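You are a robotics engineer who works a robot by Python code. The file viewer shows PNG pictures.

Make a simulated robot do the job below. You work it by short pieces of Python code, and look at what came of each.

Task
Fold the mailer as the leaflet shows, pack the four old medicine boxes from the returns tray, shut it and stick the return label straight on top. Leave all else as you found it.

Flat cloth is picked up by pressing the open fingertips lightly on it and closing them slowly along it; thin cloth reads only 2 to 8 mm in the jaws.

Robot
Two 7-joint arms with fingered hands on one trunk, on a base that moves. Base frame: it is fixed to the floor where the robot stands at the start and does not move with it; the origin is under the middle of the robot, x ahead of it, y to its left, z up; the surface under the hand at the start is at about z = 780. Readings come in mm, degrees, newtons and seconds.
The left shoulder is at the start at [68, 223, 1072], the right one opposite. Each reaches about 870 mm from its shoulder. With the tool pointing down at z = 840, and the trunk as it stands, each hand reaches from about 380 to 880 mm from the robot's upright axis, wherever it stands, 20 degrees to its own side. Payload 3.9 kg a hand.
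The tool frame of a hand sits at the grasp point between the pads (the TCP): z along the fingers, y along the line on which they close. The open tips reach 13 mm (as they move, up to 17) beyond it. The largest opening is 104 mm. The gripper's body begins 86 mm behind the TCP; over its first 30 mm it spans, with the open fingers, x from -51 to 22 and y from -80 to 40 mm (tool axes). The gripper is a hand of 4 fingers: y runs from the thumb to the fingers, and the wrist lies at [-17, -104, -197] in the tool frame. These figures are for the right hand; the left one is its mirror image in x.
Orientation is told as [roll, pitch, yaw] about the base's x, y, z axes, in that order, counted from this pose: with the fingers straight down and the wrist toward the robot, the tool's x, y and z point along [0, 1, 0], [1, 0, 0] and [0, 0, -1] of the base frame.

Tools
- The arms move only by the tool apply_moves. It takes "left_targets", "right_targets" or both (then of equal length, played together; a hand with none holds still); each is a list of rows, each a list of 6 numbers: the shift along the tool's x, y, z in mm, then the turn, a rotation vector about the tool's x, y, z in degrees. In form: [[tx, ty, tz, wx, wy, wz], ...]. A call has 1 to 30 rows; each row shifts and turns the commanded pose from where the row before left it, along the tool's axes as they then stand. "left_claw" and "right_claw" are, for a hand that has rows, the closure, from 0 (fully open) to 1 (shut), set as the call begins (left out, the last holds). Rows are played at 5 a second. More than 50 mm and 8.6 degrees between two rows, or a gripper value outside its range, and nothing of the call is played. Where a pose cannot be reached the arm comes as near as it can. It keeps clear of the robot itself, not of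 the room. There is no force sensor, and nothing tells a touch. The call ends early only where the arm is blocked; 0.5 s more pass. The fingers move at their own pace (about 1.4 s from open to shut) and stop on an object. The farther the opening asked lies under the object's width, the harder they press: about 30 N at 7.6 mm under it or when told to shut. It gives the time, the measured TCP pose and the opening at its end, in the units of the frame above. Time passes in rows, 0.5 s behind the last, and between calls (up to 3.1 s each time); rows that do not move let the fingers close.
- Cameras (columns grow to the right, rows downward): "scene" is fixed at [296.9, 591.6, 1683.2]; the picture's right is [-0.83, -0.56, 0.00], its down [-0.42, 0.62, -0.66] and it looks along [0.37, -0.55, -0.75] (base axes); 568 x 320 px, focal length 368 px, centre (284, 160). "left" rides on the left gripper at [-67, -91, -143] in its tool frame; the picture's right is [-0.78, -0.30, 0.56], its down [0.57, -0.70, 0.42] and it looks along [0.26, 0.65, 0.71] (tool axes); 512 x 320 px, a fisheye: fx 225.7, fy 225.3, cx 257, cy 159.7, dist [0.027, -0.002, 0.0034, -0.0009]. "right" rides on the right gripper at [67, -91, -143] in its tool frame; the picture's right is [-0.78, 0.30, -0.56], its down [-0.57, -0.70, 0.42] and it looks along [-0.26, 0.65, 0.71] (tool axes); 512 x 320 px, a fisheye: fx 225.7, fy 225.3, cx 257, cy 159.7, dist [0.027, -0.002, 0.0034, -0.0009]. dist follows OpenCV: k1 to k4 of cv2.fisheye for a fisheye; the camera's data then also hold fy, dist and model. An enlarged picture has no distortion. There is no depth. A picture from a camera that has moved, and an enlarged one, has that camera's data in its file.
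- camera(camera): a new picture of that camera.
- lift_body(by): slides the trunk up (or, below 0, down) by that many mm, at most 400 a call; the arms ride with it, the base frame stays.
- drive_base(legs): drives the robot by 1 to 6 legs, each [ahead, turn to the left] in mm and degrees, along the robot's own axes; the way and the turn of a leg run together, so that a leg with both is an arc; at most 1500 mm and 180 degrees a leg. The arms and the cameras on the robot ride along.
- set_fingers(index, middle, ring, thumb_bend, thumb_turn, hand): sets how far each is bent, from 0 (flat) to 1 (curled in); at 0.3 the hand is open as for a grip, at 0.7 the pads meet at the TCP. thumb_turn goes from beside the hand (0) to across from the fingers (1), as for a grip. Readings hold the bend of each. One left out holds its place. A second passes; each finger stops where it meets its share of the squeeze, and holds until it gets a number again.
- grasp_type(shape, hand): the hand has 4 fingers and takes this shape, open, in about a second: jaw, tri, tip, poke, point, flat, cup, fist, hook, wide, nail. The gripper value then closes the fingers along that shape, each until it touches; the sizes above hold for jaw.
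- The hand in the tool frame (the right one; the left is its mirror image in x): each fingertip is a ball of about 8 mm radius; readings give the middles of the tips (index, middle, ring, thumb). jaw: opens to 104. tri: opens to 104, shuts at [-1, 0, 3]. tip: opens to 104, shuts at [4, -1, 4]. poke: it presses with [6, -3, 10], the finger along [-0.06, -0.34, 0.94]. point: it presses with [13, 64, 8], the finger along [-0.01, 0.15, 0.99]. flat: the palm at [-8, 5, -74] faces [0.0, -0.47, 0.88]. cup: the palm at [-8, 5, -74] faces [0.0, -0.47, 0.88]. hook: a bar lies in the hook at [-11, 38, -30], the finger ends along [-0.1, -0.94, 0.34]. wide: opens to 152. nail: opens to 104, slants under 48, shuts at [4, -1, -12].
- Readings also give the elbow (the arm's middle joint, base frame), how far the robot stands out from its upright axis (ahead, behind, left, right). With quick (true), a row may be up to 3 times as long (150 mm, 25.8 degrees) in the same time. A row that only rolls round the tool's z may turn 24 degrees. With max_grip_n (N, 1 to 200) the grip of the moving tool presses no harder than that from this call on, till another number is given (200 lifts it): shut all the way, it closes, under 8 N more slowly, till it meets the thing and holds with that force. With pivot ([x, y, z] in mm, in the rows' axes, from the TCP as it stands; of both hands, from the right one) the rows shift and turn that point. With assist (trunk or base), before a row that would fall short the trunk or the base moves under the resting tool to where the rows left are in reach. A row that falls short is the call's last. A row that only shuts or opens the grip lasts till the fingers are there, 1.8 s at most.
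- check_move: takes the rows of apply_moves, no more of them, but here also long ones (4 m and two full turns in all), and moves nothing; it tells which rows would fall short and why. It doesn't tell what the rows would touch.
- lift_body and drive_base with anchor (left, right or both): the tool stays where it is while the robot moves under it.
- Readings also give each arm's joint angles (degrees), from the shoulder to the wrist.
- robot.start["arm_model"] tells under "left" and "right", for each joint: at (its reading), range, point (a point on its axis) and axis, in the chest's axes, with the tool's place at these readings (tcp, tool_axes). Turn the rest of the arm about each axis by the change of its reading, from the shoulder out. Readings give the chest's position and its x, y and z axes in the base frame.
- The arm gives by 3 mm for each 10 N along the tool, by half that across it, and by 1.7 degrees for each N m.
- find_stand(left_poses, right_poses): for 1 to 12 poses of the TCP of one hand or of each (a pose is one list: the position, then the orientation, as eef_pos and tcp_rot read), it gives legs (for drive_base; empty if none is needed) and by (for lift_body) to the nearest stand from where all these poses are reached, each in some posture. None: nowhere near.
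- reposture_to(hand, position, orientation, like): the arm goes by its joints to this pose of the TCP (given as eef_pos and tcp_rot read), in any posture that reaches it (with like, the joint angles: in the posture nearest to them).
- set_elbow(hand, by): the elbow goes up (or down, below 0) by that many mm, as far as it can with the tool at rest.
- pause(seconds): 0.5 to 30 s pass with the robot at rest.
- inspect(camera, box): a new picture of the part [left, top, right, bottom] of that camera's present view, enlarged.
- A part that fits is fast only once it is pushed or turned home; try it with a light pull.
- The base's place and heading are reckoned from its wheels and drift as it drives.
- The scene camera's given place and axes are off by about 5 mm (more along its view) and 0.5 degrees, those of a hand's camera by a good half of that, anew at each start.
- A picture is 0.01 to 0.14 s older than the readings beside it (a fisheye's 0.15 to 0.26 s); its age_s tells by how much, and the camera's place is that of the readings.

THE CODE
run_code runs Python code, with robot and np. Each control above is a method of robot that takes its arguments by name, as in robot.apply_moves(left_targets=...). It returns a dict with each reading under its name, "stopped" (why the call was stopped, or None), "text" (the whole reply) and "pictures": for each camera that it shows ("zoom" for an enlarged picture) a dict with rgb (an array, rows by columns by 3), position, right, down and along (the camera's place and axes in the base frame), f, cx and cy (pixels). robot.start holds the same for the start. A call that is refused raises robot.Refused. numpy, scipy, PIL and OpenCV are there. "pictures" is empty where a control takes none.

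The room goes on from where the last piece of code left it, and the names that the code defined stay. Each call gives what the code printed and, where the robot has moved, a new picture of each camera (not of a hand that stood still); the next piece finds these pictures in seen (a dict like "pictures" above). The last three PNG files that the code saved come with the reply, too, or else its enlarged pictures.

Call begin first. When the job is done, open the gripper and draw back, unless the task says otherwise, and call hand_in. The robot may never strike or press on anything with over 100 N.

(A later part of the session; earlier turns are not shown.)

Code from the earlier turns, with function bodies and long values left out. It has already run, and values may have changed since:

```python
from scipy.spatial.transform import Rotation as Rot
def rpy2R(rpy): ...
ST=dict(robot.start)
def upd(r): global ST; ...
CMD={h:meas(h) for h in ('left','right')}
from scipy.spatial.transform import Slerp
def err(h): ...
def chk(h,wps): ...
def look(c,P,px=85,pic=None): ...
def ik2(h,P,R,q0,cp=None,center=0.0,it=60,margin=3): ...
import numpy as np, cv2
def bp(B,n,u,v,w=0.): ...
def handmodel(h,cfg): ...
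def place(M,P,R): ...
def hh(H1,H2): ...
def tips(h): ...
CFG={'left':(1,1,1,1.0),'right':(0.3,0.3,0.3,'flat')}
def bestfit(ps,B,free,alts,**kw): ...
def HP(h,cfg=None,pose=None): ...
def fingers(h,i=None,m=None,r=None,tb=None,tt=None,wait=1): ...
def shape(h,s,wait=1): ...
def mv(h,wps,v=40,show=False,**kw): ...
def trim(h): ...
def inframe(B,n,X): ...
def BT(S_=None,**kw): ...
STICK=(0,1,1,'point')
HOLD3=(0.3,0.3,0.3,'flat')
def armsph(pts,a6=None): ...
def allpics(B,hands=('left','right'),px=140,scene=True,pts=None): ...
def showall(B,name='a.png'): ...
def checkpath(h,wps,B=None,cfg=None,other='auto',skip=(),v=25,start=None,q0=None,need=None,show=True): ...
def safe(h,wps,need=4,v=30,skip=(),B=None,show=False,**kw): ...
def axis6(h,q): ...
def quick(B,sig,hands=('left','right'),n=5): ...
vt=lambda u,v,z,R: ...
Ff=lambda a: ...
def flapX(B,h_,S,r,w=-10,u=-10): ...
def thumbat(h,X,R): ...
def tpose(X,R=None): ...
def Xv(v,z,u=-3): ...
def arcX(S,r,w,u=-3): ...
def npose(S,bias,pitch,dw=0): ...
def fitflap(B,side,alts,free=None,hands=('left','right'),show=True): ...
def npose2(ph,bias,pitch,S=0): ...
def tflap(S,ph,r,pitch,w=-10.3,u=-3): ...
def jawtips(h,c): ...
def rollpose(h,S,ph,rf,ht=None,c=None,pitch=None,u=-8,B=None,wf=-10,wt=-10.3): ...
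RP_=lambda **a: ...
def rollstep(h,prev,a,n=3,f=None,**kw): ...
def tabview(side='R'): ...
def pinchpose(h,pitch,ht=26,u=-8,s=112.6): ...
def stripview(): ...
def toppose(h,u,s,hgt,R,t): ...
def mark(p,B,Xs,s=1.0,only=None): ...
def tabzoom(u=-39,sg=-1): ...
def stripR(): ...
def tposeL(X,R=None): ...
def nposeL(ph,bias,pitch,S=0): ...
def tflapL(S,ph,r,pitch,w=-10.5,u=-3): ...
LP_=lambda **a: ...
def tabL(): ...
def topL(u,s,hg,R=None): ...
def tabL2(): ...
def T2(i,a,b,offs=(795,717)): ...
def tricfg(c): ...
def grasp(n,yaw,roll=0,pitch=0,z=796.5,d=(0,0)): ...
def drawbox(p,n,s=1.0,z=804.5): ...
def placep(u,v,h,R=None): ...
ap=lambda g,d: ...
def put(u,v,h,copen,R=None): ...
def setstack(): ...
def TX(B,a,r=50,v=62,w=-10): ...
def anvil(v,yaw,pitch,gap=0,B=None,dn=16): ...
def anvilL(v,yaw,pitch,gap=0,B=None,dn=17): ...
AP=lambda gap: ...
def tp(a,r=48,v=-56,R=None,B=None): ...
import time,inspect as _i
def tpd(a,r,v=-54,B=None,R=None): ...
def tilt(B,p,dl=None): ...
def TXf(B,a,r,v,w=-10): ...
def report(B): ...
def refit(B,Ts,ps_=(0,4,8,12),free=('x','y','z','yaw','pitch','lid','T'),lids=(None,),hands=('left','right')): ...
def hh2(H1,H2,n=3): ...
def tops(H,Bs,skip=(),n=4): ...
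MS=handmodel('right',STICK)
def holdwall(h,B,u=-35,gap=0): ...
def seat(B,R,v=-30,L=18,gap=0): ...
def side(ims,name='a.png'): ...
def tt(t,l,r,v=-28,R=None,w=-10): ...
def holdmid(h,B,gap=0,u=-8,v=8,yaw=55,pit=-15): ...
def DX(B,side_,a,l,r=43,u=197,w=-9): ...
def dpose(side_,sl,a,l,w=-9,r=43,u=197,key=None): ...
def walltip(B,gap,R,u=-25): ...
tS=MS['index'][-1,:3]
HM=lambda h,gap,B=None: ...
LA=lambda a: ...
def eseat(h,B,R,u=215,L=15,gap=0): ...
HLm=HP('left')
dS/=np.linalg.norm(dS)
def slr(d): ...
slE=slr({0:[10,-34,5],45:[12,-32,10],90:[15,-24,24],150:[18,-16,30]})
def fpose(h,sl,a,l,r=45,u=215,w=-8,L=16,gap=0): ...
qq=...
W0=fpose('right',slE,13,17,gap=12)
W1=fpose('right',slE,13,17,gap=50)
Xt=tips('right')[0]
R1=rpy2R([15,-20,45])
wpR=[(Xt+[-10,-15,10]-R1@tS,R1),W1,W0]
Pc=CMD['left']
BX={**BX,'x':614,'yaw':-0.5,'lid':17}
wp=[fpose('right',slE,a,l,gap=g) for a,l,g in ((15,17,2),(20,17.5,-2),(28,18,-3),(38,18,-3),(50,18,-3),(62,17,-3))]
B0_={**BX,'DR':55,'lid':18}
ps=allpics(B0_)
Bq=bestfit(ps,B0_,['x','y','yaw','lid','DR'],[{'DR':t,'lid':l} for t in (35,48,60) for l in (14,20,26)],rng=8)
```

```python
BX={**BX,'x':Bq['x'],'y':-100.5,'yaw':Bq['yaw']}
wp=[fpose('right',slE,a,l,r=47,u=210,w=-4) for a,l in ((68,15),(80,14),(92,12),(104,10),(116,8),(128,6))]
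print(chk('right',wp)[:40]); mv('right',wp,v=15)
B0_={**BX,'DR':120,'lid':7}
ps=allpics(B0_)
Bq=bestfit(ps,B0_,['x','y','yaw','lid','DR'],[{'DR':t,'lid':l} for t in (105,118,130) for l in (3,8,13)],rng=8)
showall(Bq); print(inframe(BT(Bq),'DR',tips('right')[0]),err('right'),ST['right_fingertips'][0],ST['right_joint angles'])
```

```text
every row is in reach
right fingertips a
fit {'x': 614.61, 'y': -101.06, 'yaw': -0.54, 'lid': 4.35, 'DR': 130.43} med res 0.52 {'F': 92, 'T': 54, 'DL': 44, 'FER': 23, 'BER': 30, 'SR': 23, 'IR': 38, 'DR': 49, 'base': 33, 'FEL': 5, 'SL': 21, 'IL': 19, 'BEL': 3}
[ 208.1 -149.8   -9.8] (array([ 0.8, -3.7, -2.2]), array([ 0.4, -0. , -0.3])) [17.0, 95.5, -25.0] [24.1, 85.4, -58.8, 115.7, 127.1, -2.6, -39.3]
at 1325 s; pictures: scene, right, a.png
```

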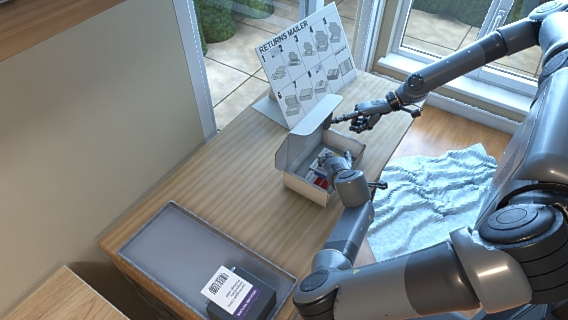

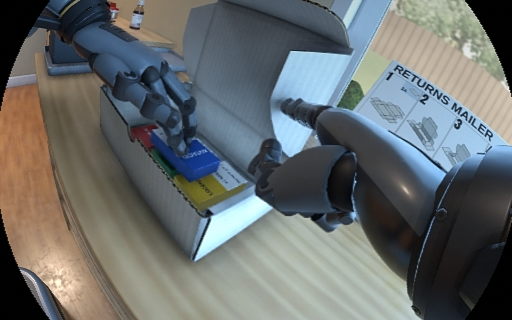

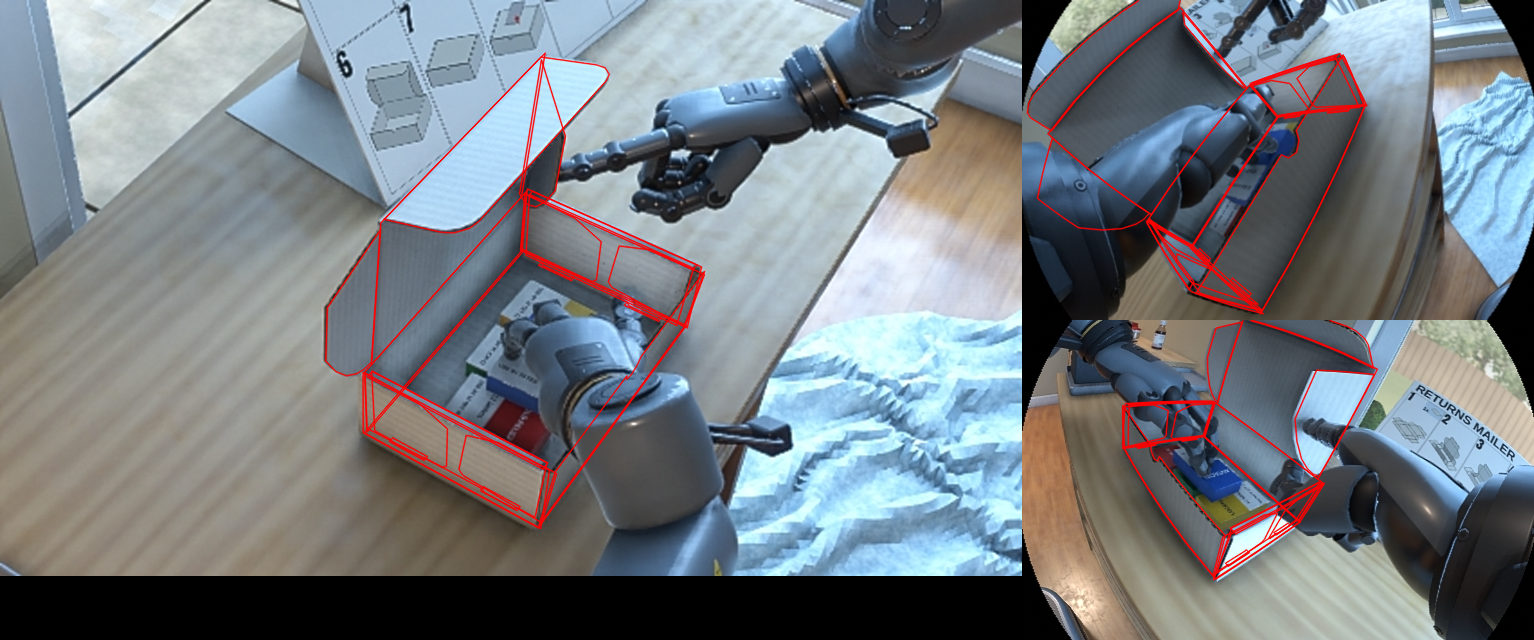

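```python
mv('right',[fpose('right',slE,137,3,r=47,u=210,w=-4)],v=12)
B0_={**Bq,'DR':139,'lid':2}
Bq=bestfit(allpics(B0_),B0_,['x','y','yaw','lid','DR'],[{'DR':t} for t in (135,141)],rng=6)
mv('right',[fpose('right',slE,a,l,r=47,u=210,w=w) for a,l,w in ((125,5,-8),(110,8,-10),(95,10,-14),(85,11,-22))],v=20)
B0_={**Bq,'DR':95,'lid':10}
ps=allpics(B0_)
Bq=bestfit(ps,B0_,['x','y','yaw','lid','DR'],[{'DR':t,'lid':l} for t in (88,96,104) for l in (6,12)],rng=8)
showall(Bq); print(inframe(BT(Bq),'DR',tips('right')[0]),ST['right_joint angles'])
```

```text
fit {'x': 614.71, 'y': -101.21, 'yaw': -0.71, 'lid': -3.95, 'DR': 135.13} med res 0.51 {'F': 79, 'T': 53, 'DL': 71, 'FER': 19, 'BER': 34, 'SR': 24, 'IR': 39, 'DR': 48, 'base': 31, 'FEL': 9, 'SL': 28, 'IL': 25, 'BEL': 8}
fit {'x': 615.21, 'y': -100.77, 'yaw': -0.41, 'lid': 4.34, 'DR': 92.77} med res 0.61 {'F': 116, 'T': 65, 'DL': 87, 'FER': 20, 'BER': 31, 'SR': 29, 'IR': 50, 'DR': 86, 'base': 44, 'SL': 25, 'FEL': 4, 'IL': 24, 'BEL': 6}
[ 205.7 -154.6  -30.9] [-6.2, 77.3, -27.3, 112.6, 131.8, -6.0, -55.9]
at 1328 s; pictures: scene, right, a.png
```

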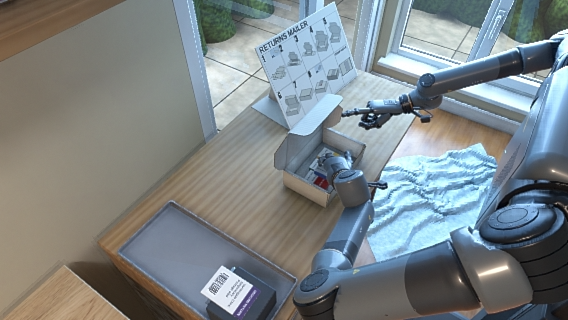

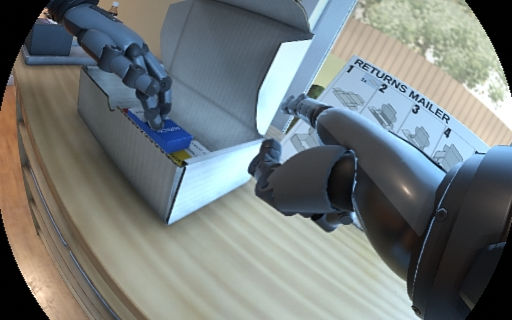

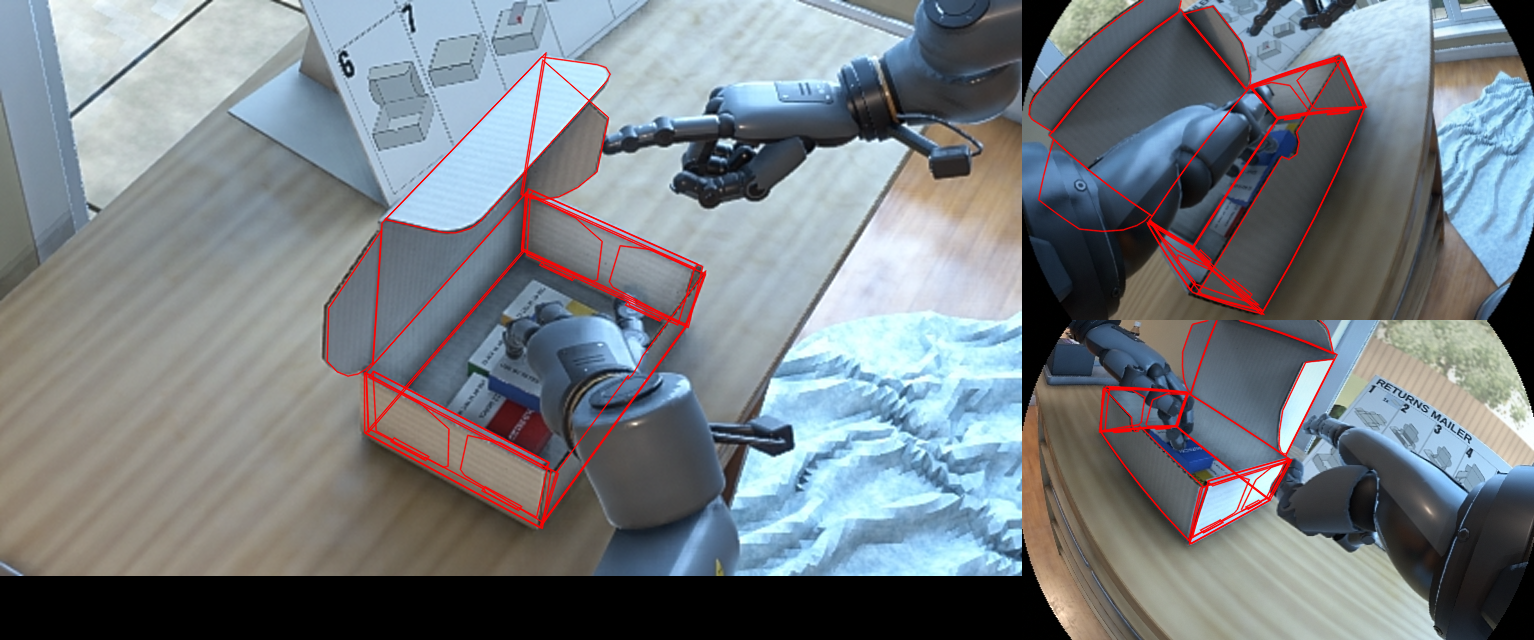

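```python
mv('right',[fpose('right',slE,a,l,r=47,u=210,w=w) for a,l,w in ((95,4,-10),(110,3,-6),(125,0,-5),(139,-5,-5))],v=20)
B0_={**Bq,'DR':140,'lid':-6}
Bq2=bestfit(allpics(B0_),B0_,['x','y','yaw','lid','DR'],[{'DR':t} for t in (136,142)],rng=6)
mv('right',[fpose('right',slE,a,l,r=47,u=210,w=w) for a,l,w in ((125,-1,-8),(110,2,-10),(95,4,-14),(88,5,-30))],v=20)
B0_={**Bq,'DR':96,'lid':3}
ps=allpics(B0_)
Bq=bestfit(ps,B0_,['x','y','yaw','lid','DR','T'],[{'DR':t,'lid':l} for t in (93,100) for l in (1,6)],rng=8)
showall(Bq); BX=dict(Bq); setstack(); print(ST['right_joint angles'],ST['left_joint angles'])
```

```text
fit {'x': 615.99, 'y': -100.42, 'yaw': -0.58, 'lid': -7.19, 'DR': 137.45} med res 0.72 {'F': 76, 'T': 58, 'DL': 71, 'FER': 20, 'BER': 33, 'SR': 18, 'IR': 43, 'DR': 50, 'base': 33, 'SL': 33, 'FEL': 5, 'IL': 28, 'BEL': 10}
fit {'x': 616.41, 'y': -102.19, 'yaw': -0.79, 'lid': -0.29, 'DR': 96.38, 'T': 76.0} med res 0.66 {'F': 112, 'T': 72, 'DL': 84, 'FER': 20, 'BER': 37, 'SR': 30, 'IR': 41, 'DR': 81, 'base': 37, 'FEL': 8, 'SL': 26, 'IL': 24, 'BEL': 6}
[-5.5, 77.6, -26.6, 111.6, 130.2, -8.5, -53.9] [43.7, 38.7, -89.3, 101.5, -8.5, -33.2, 78.3]
at 1331 s; pictures: scene, right, a.png
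```

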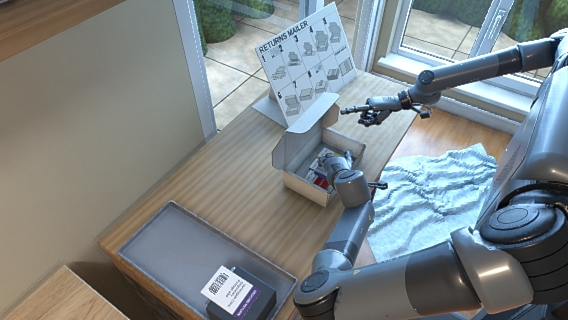

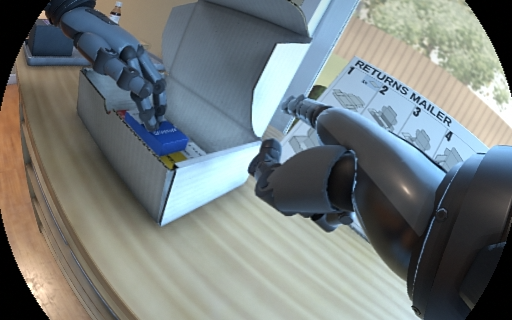

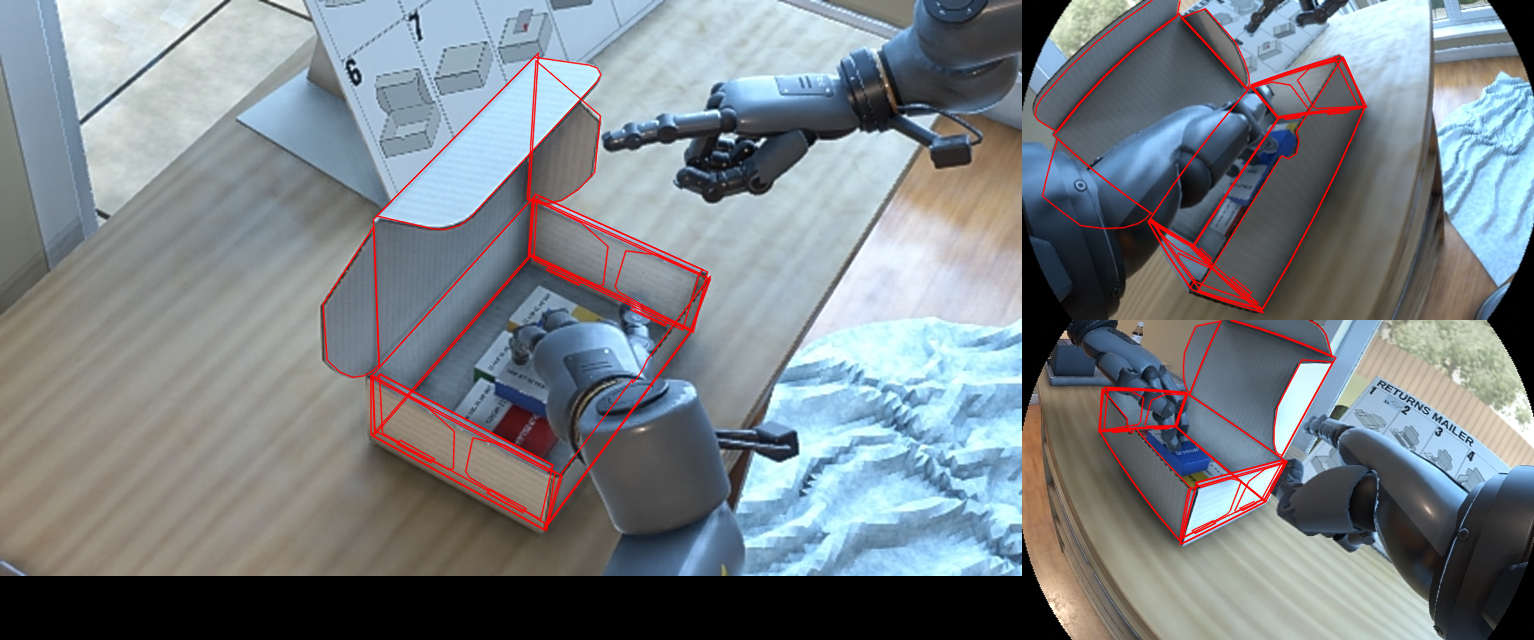

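```python
Pc=CMD['left']
mv('left',[(Pc[0]+[0,0,10],Pc[1]),(Pc[0]+[0,0,30],Pc[1])],v=15)
slEL=slr({0:[-10,-34,-10],45:[-12,-32,-12],90:[-15,-24,-24],150:[-18,-16,-30]})
BX['DL']=0
W1=fpose('left',slEL,0,0,gap=70)
wpL=[(Pc[0]+[-10,10,75],Pc[1]),(Pc[0]+[-30,90,90],rpy2R([-8,-20,-30])),(W1[0]+[-50,0,40],W1[1])]
safe('left',wpL,v=40,need=10)
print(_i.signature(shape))
shape('left','point'); fingers('left',i=0); CFG['left']=STICK
Pc=CMD['right']; safe('right',[(Pc[0]+[-40,-30,50],rpy2R([8,-16,36]))],v=40)
shape('right','flat'); fingers('right',.3,.3,.3); CFG['right']=HOLD3
BX=quick(BX,{'x':2,'y':2,'yaw':1,'lid':2},n=3); setstack(); showall(BX)
print(ST['right_joint angles'],ST['left_joint angles'],ST['left_fingertips'],ST['right_fingertips'])
```

```text
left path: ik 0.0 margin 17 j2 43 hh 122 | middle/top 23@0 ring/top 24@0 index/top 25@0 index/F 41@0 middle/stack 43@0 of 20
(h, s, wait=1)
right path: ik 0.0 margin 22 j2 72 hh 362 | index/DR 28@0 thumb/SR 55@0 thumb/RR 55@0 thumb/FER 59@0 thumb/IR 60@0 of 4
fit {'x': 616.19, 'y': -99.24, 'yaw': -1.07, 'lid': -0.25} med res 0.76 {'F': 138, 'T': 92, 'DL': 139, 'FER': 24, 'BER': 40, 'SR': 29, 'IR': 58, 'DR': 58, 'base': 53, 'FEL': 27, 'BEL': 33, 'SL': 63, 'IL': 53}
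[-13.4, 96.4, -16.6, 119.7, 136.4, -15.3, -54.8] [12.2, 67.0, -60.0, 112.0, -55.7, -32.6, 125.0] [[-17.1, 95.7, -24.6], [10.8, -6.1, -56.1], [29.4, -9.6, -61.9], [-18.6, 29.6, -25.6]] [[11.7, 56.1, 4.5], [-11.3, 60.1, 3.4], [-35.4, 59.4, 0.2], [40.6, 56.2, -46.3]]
at 1348 s; pictures: scene, right, left, a.png
```

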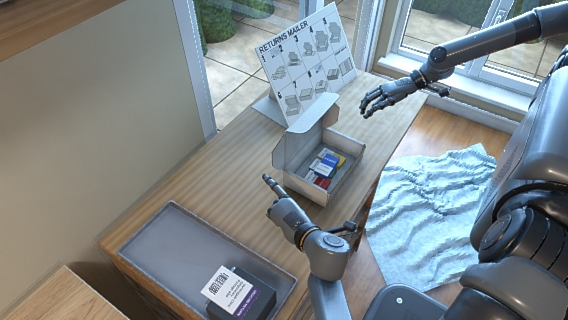

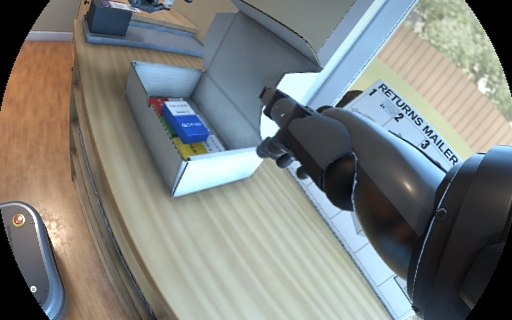

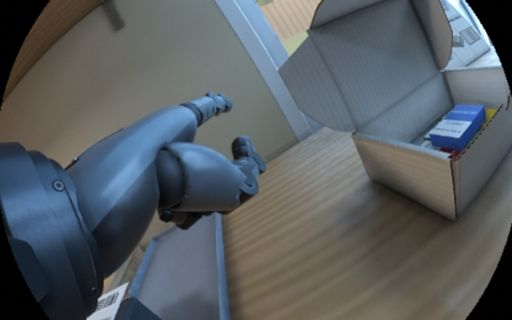

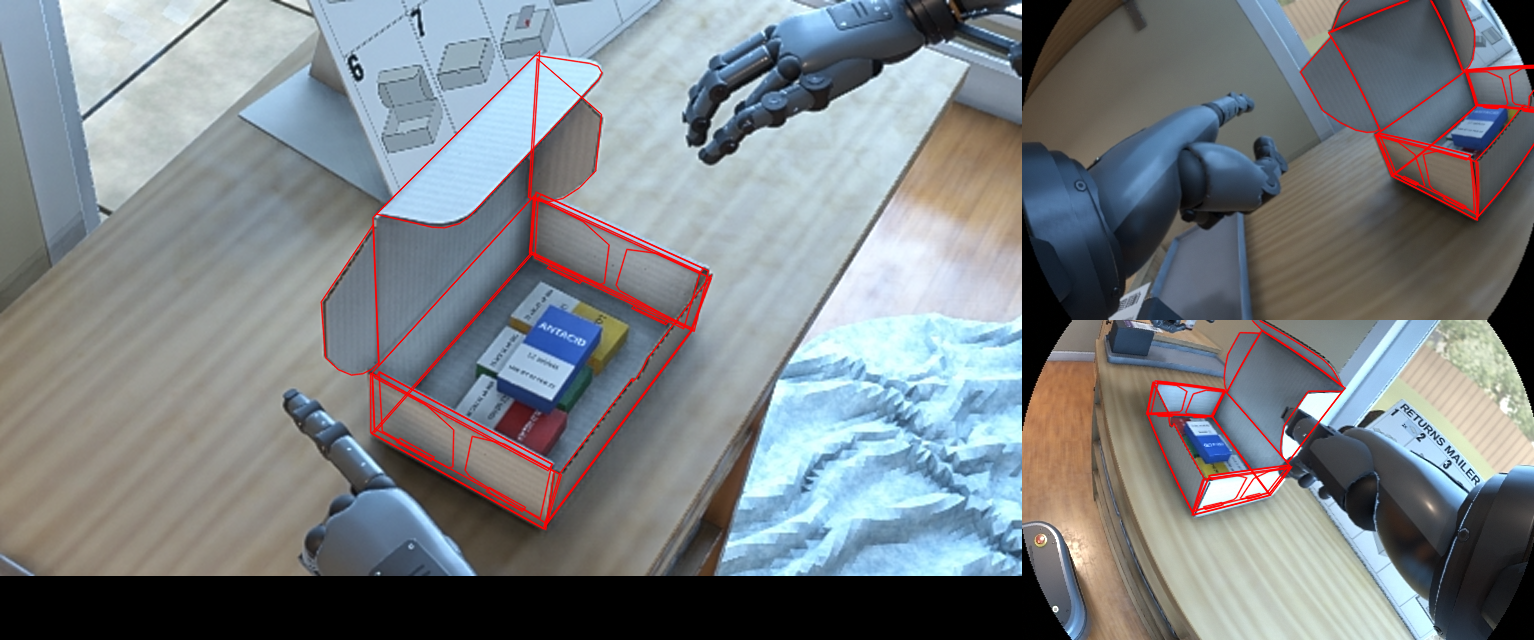

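```python
upd(robot.set_elbow(hand='right',by=-150)); print(ST['right_joint angles'],err('right'))
Wa=HM('right',70); Wb=HM('right',8)
wp=[(Wa[0]+[-25,-40,10],Wa[1]),(Wa[0]+[-12,0,-10],Wa[1]),Wb]
print(np.round(checkpath('right',wp,skip=[(f,'top') for f in('index','middle','ring')]))); print(chk('right',wp)[:100])
safe('right',wp,v=35,skip=[(f,'top') for f in('index','middle','ring')]); trim('right')
print(ST['right_joint angles'],[inframe(BT(),'base',t).round(1) for t in tips('right')[:3]])
p=look('right',bp(BX,'base',0,0,37),px=130); p2=look('scene',bp(BX,'base',0,0,37),px=70)
pts=[bp(BX,'base',u,v,37) for u,v in [(-31,41),(13,41),(13,-43),(-31,-43)]]+[t-[0,0,16] for t in tips('right')[:3]]
side([mark(p,None,pts,1.2),mark(p2,None,pts,1.6)])
```

```text
[-24.5, 62.0, 4.8, 122.1, 90.2, -40.3, -31.0] (array([3.2, 0.3, 0.1]), array([-0.3,  0. , -0.1]))
right path: ik 0.0 margin 10 j2 60 hh 204 | middle/stack 26@10 index/stack 28@10 ring/stack 28@10 ring/DR 29@3 index/F 36@10 of 10
[  1.  58. -42. 121.  35. -30.  13.]
every row is in reach
right fingertips at the last pose, as now bent (base frame): [[588.0, -90.0, 8
right path: ik 0.0 margin 10 j2 63 hh 204 | middle/stack 26@16 index/stack 28@16 ring/stack 28@16 ring/DR 29@5 index/F 36@16 of 16
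[-6.5, 45.6, -29.7, 121.4, 40.1, -40.2, -2.9] [array([-29.8,  12.1,  53.6]), array([-11.4,  -2.3,  54.1]), array([  4.2, -20.9,  55.6])]
at 1352 s; pictures: scene, right, a.png
```

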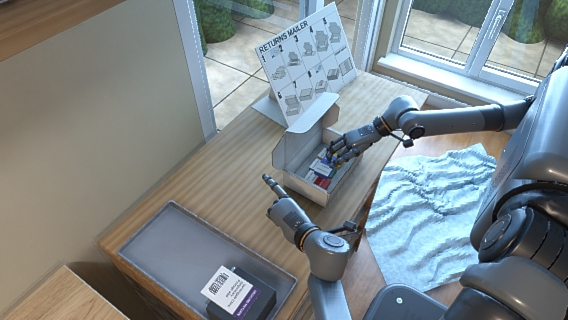

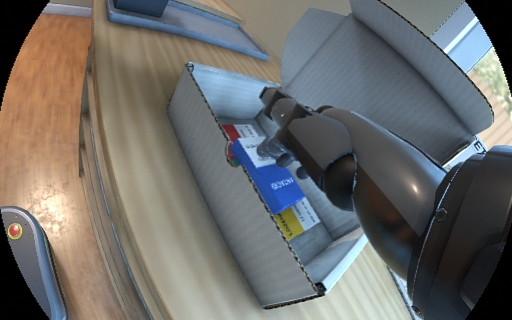

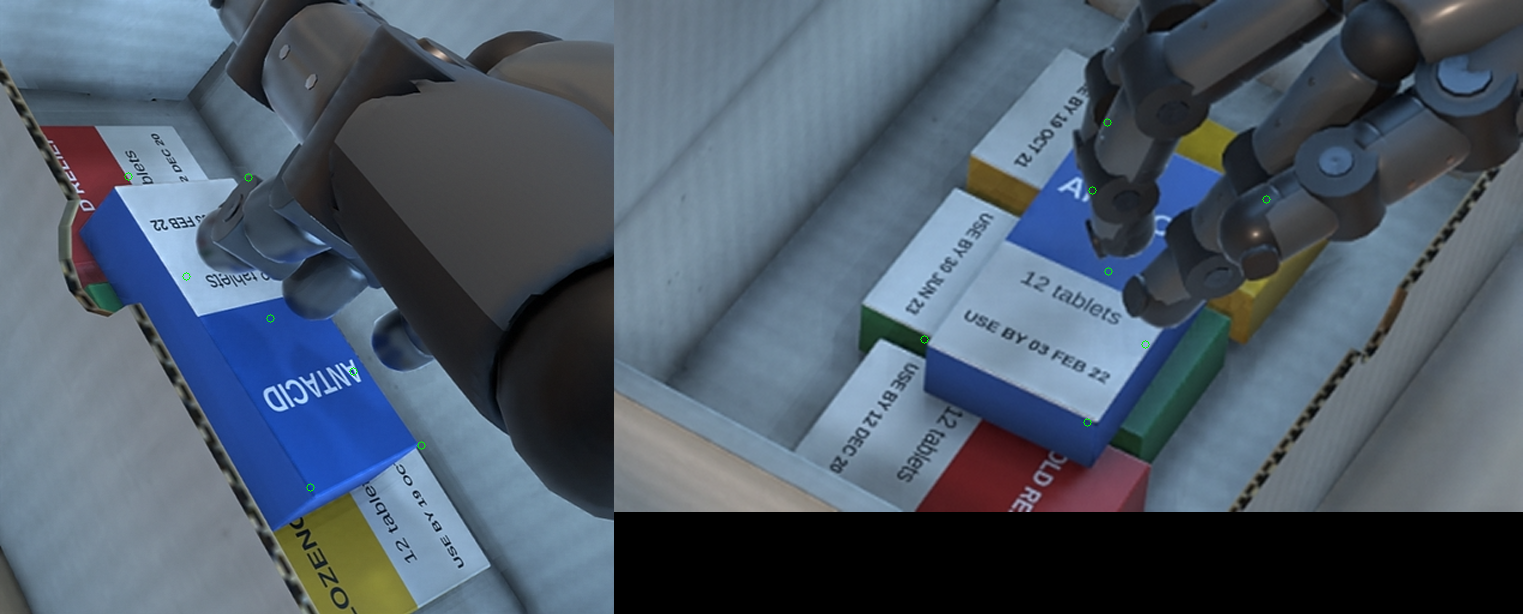

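```python
mv('right',[HM('right',-15)],v=12); print(err('right'),[inframe(BT(),'base',t).round(1) for t in tips('right')[:3]])
BX=quick(BX,{'x':2,'y':2,'yaw':1,'lid':2},n=2); setstack()
HRm=HP('right'); ML=handmodel('left',STICK); tSL=ML['index'][-1,:3]; dL=tSL-ML['index'][-5,:3]; dL/=np.linalg.norm(dL)
qq=np.array(ST['left_joint angles'])
for a,l in ((0,0),(15,6),(30,8),(45,8),(60,7),(70,6),(95,3),(118,-2),(140,-8)):
    P,R=fpose('left',slEL,a,l,u=212); B=BT(DL=a,lid=l); d=R@dL
    qq,e,_,mg=ik2('left',P,R,qq,center=0.1,it=80); H=place(ML,P,R); H['arm']=armsph(*axis6('left',qq))
    print(a,'psi %.0f dip %.0f'%(np.degrees(np.arctan2(d[1],d[0])),np.degrees(np.arcsin(-d[2]))),P.round(),inframe(B,'DL',P+R@tSL).round(),round(e,1),np.round(qq),'hh %.0f'%hh(H,HRm),tops(H,[B],n=3))
safe('left',[fpose('left',slEL,0,0,u=212,gap=45),fpose('left',slEL,0,0,u=212,gap=10)],v=30); trim('left')
BX=quick(BX,{'x':2,'y':2,'yaw':1,'lid':2,'DL':2},n=3); showall(BX); print(inframe(BT(),'DL',tips('left')[0]),ST['left_joint angles'],err('left'))
```

```text
(array([-0.6,  1.1,  8.1]), array([ 0.8, -1.8,  0.1])) [array([-28.5,  14. ,  42.8]), array([-8.6,  0.2, 42.6]), array([  3.6, -20.9,  43.2])]
fit {'x': 615.26, 'y': -98.59, 'yaw': -1.16, 'lid': -0.36} med res 0.83 {'T': 134, 'DL': 152, 'BER': 13, 'IR': 41, 'DR': 80, 'base': 24, 'F': 102, 'FEL': 15, 'BEL': 22, 'SL': 70, 'IL': 17, 'FER': 8, 'SR': 15}
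0 psi -22 dip 20 [653.  89. 844.] [212. 167. -18.] 0.0 [ -4.  20. -33.  96. -37. -17.  63.] hh 149 [(0.0, ('index', 'DL')), (34.4, ('thumb', 'DL')), (48.4, ('middle', 'DL'))]
15 psi -23 dip 20 [630.  88. 843.] [211. 162. -18.] 0.0 [ -8.  19. -33. 101. -33. -17.  57.] hh 140 [(0.0, ('index', 'DL')), (38.0, ('thumb', 'DL')), (49.4, ('middle', 'DL'))]
30 psi -24 dip 21 [613.  83. 841.] [210. 157. -17.] 0.0 [-10.  20. -34. 103. -32. -17.  56.] hh 130 [(0.0, ('index', 'DL')), (39.5, ('thumb', 'DL')), (44.4, ('thumb', 'SL'))]
45 psi -26 dip 21 [600.  74. 841.] [210. 153. -14.] 0.0 [-11.  21. -36. 104. -32. -18.  56.] hh 119 [(0.0, ('index', 'DL')), (36.3, ('thumb', 'SL')), (36.8, ('thumb', 'RL'))]
60 psi -31 dip 24 [590.  66. 844.] [211. 150. -10.] 0.0 [ -8.  28. -40. 108. -22. -21.  54.] hh 111 [(0.0, ('index', 'DL')), (31.5, ('thumb', 'SL')), (31.8, ('thumb', 'RL'))]
70 psi -34 dip 25 [585.  61. 848.] [212. 150.  -8.] 0.0 [ -5.  33. -42. 110. -16. -23.  52.] hh 106 [(-2.0, ('index', 'DL')), (30.2, ('thumb', 'SL')), (30.3, ('thumb', 'RL'))]
95 psi -42 dip 29 [581.  49. 855.] [212. 150.  -8.] 0.0 [  2.  40. -47. 113.   0. -25.  47.] hh 97 [(-2.0, ('index', 'DL')), (29.3, ('thumb', 'RL')), (29.6, ('thumb', 'SL'))]
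118 psi -46 dip 31 [588.  35. 863.] [212. 150.  -8.] 0.0 [  8.  41. -48. 114.  11. -30.  43.] hh 85 [(-2.0, ('index', 'DL')), (31.7, ('thumb', 'RL')), (32.5, ('thumb', 'SL'))]
140 psi -50 dip 34 [603.  23. 869.] [212. 150.  -8.] 0.0 [ 14.  40. -49. 112.  21. -33.  38.] hh 81 [(-2.0, ('index', 'DL')), (25.3, ('index', 'lid')), (37.3, ('thumb', 'RL'))]
left path: ik 0.0 margin 36 j2 53 hh 159 | index/DL 10@7 thumb/DL 40@7 middle/DL 57@7 thumb/SL 61@7 thumb/RL 62@7 of 7
fit {'x': 616.49, 'y': -98.29, 'yaw': -1.27, 'lid': -0.0, 'DL': 0.81} med res 0.50 {'T': 48, 'DL': 91, 'BER': 9, 'IR': 24, 'DR': 22, 'base': 28, 'F': 55, 'FEL': 15, 'BEL': 19, 'SL': 34, 'IL': 17, 'FER': 4, 'SR': 5}
[212.6 176.2 -17.4] [20.4, 49.5, -64.5, 95.3, -55.0, -32.6, 120.8] (array([ 0.2, -0.9, -1.2]), array([-0.1, -0.4,  0.1]))
at 1357 s; pictures: scene, right, left, a.png
```

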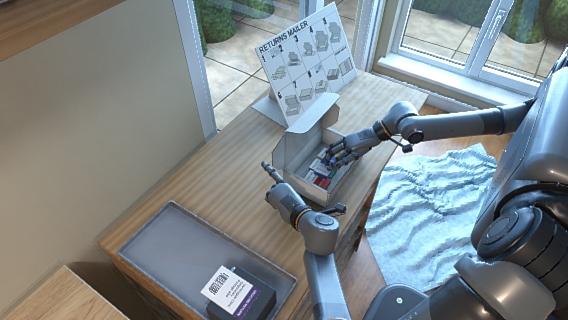

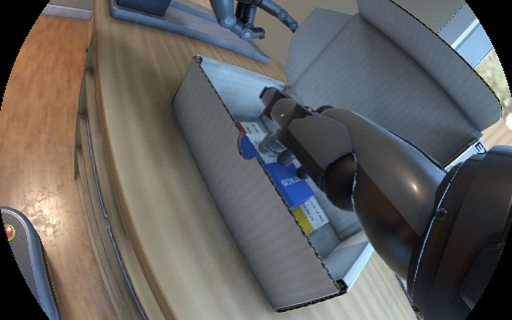

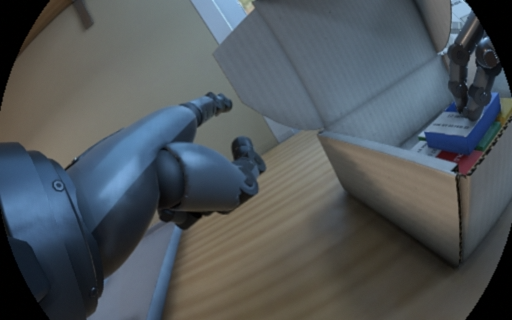

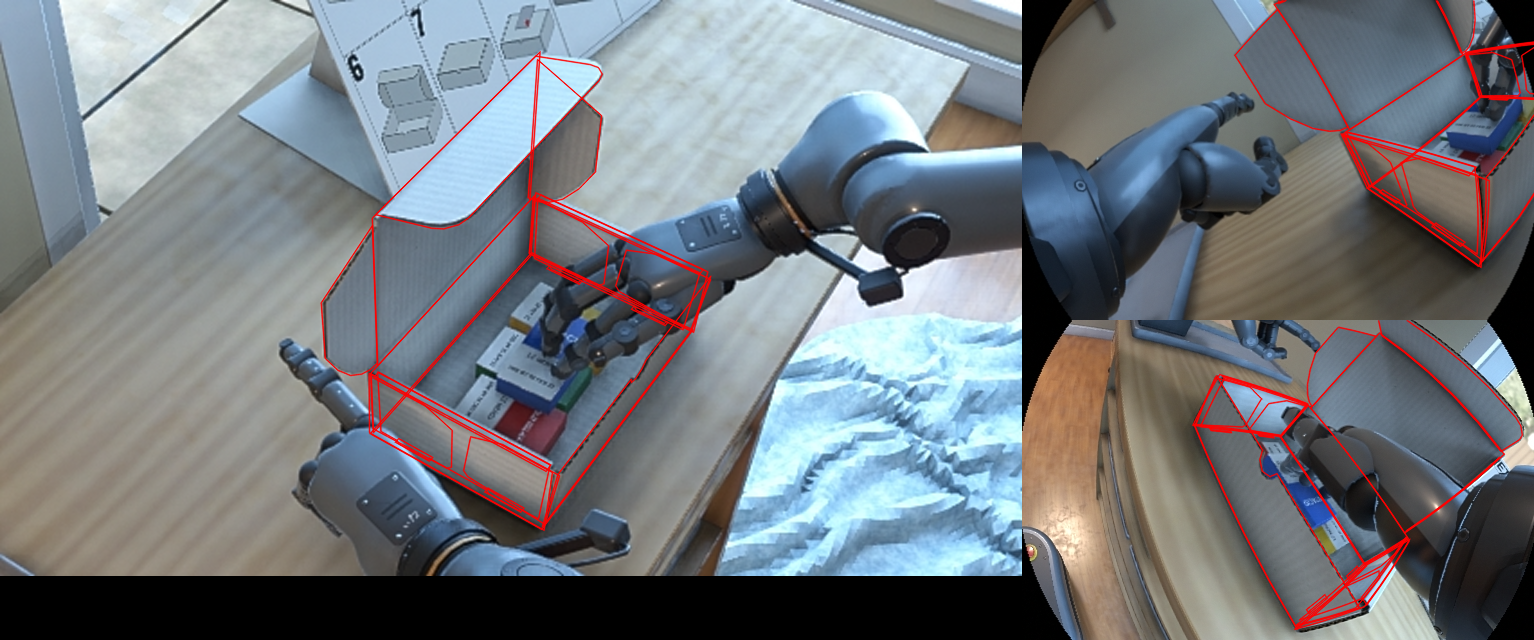

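```python
wp=[fpose('left',slEL,a,l,u=212,gap=g,L=L_) for a,l,g,L_ in ((0,0,4,24),(2,1,-3,24),(6,2,-6,22),(12,4,-6,20),(20,6,-5,19),(30,7,-4,18),(42,7,-4,17),(55,7,-4,16))]
mv('left',wp,v=15)
B0_={**BX,'DL':48,'lid':7}
ps=allpics(B0_)
Bq=bestfit(ps,B0_,['x','y','yaw','lid','DL'],[{'DL':t,'lid':l} for t in (5,25,40,55) for l in (3,10,16)],rng=8)
showall(Bq); print(inframe(BT(Bq),'DL',tips('left')[0]),err('left'),ST['left_fingertips'][0],ST['left_joint angles'])
```

```text
fit {'x': 615.37, 'y': -98.58, 'yaw': -1.48, 'lid': 8.91, 'DL': 54.77} med res 0.68 {'T': 61, 'DL': 85, 'BER': 21, 'IR': 29, 'DR': 54, 'base': 42, 'F': 115, 'FEL': 18, 'BEL': 14, 'SL': 35, 'IL': 20, 'FER': 10, 'SR': 11}
[215.  146.  -13.9] (array([ 1.5,  1.1, -1.7]), array([-0.2, -0.2,  0.4])) [-16.8, 98.0, -28.5] [18.0, 51.4, -67.7, 103.3, -51.5, -32.0, 116.2]
at 1359 s; pictures: scene, left, a.png
```

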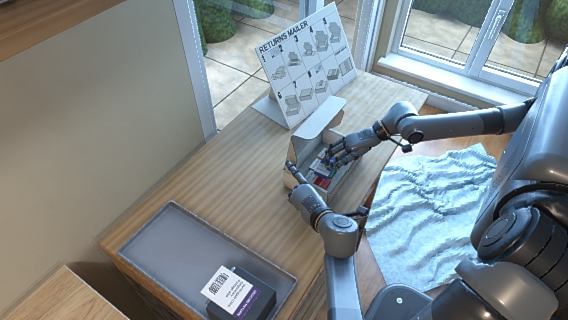

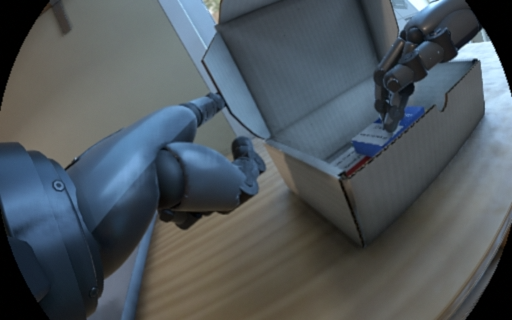

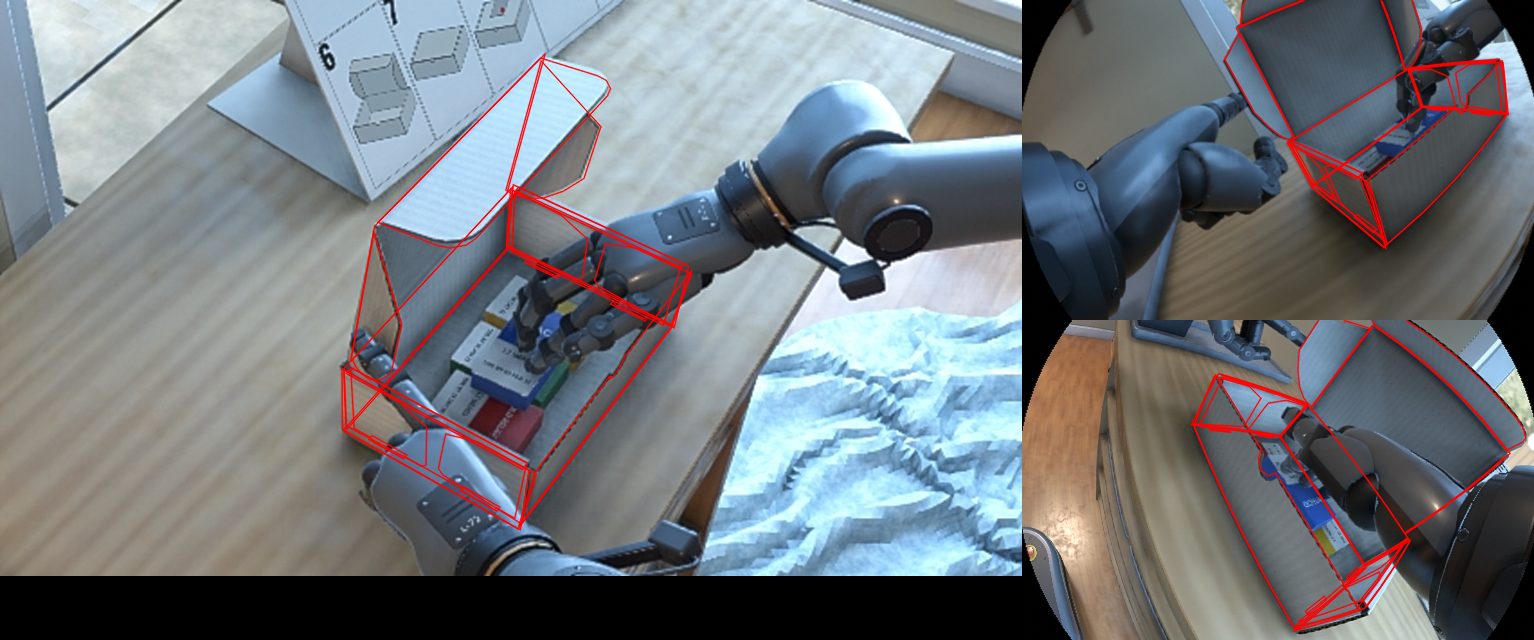

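```python
BX={**BX,'x':615.6,'yaw':-1.3}
wp=[fpose('left',slEL,a,l,r=r,u=212,w=w) for a,l,r,w in ((66,8,44,-7),(80,7,45,-6),(92,5,46,-5),(104,3,46,-5),(116,0,46,-5),(127,-3,46,-5))]
mv('left',wp,v=15)
B0_={**BX,'DL':125,'lid':-3}
ps=allpics(B0_)
Bq=bestfit(ps,B0_,['x','y','yaw','lid','DL'],[{'DL':t,'lid':l} for t in (112,122,132) for l in (-8,-3,2)],rng=8)
showall(Bq); print(inframe(BT(Bq),'DL',tips('left')[0]),err('left'),ST['left_fingertips'][0],ST['left_joint angles'])
```

```text
fit {'x': 616.63, 'y': -98.41, 'yaw': -1.19, 'lid': -4.47, 'DL': 122.4} med res 0.62 {'T': 55, 'DL': 45, 'BER': 15, 'IR': 35, 'DR': 65, 'base': 31, 'F': 80, 'BEL': 21, 'SL': 28, 'IL': 16, 'FEL': 16, 'FER': 6, 'SR': 24}
[208.9 151.2  -3.3] (array([ 0.8, -0. , -2.7]), array([-0.5, -0.4,  0.4])) [-16.3, 95.0, -23.9] [38.2, 56.8, -81.2, 106.8, -23.1, -20.4, 105.3]
at 1361 s; pictures: scene, left, a.png
```

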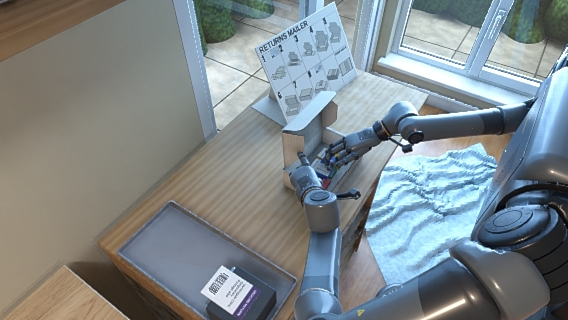

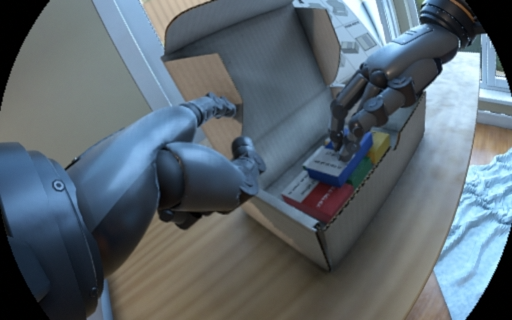

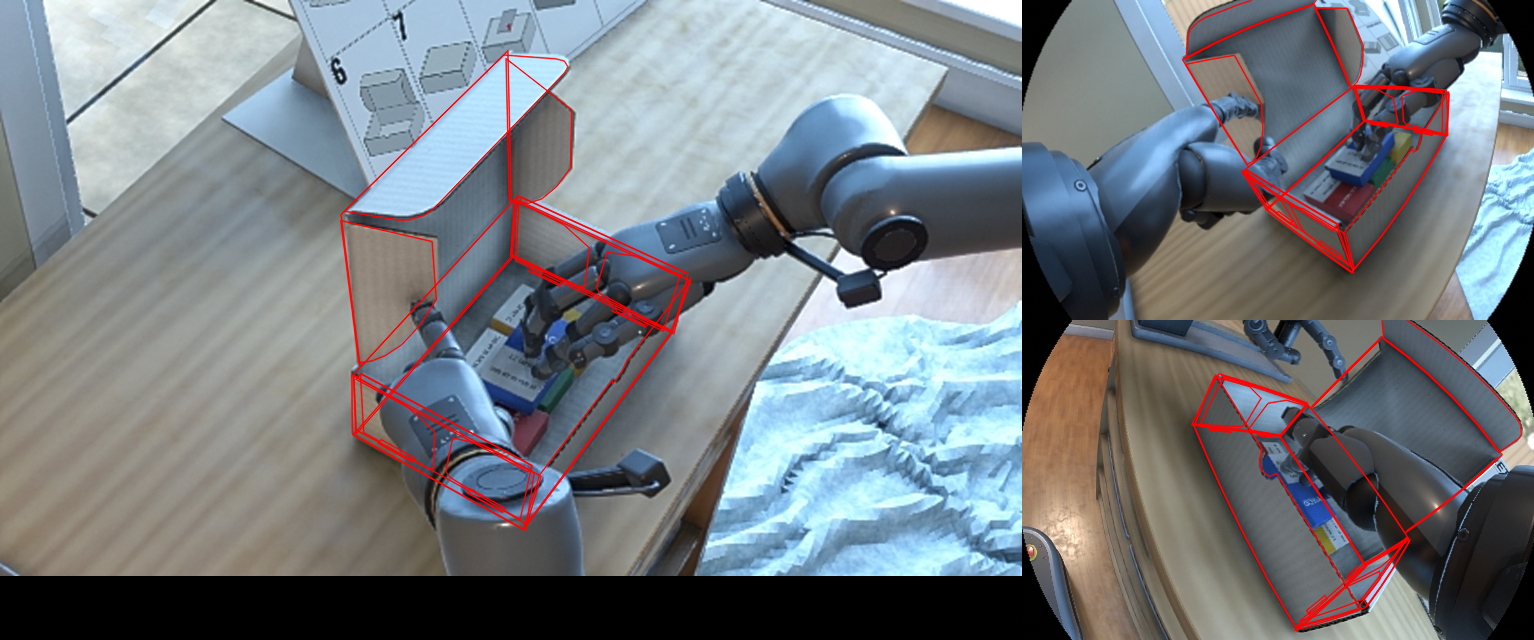

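```python
mv('left',[fpose('left',slEL,a,l,r=46,u=211,w=-5) for a,l in ((132,-5),(137,-8))],v=12)
B0_={**Bq,'DL':136,'lid':-9}
Bq2=bestfit(allpics(B0_),B0_,['x','y','yaw','lid','DL'],[{'DL':t,'lid':l} for t in (130,136,142) for l in (-7,-11)],rng=6)
mv('left',[fpose('left',slEL,a,l,r=46,u=211,w=w) for a,l,w in ((125,-4,-8),(110,-2,-10),(95,0,-14),(88,0,-28))],v=20)
B0_={**Bq,'DL':95,'lid':-1}
ps=allpics(B0_)
Bq=bestfit(ps,B0_,['x','y','yaw','lid','DL','DR','T'],[{'DL':t,'lid':l} for t in (88,95,102) for l in (-4,1)],rng=8)
showall(Bq)
```

```text
fit {'x': 616.36, 'y': -98.89, 'yaw': -0.99, 'lid': -14.18, 'DL': 138.31} med res 0.76 {'T': 61, 'DL': 45, 'BER': 10, 'IR': 37, 'DR': 58, 'base': 28, 'F': 72, 'SL': 27, 'IL': 16, 'FEL': 15, 'FER': 8, 'SR': 17, 'BEL': 19}
fit {'x': 615.84, 'y': -98.75, 'yaw': -1.36, 'lid': -3.7, 'DL': 97.16, 'DR': 100.12, 'T': 71.12} med res 0.75 {'T': 65, 'DL': 57, 'BER': 11, 'IR': 39, 'DR': 78, 'base': 34, 'F': 111, 'FEL': 17, 'BEL': 20, 'SL': 34, 'IL': 19, 'FER': 4, 'SR': 6}
at 1364 s; pictures: scene, left, a.png
```

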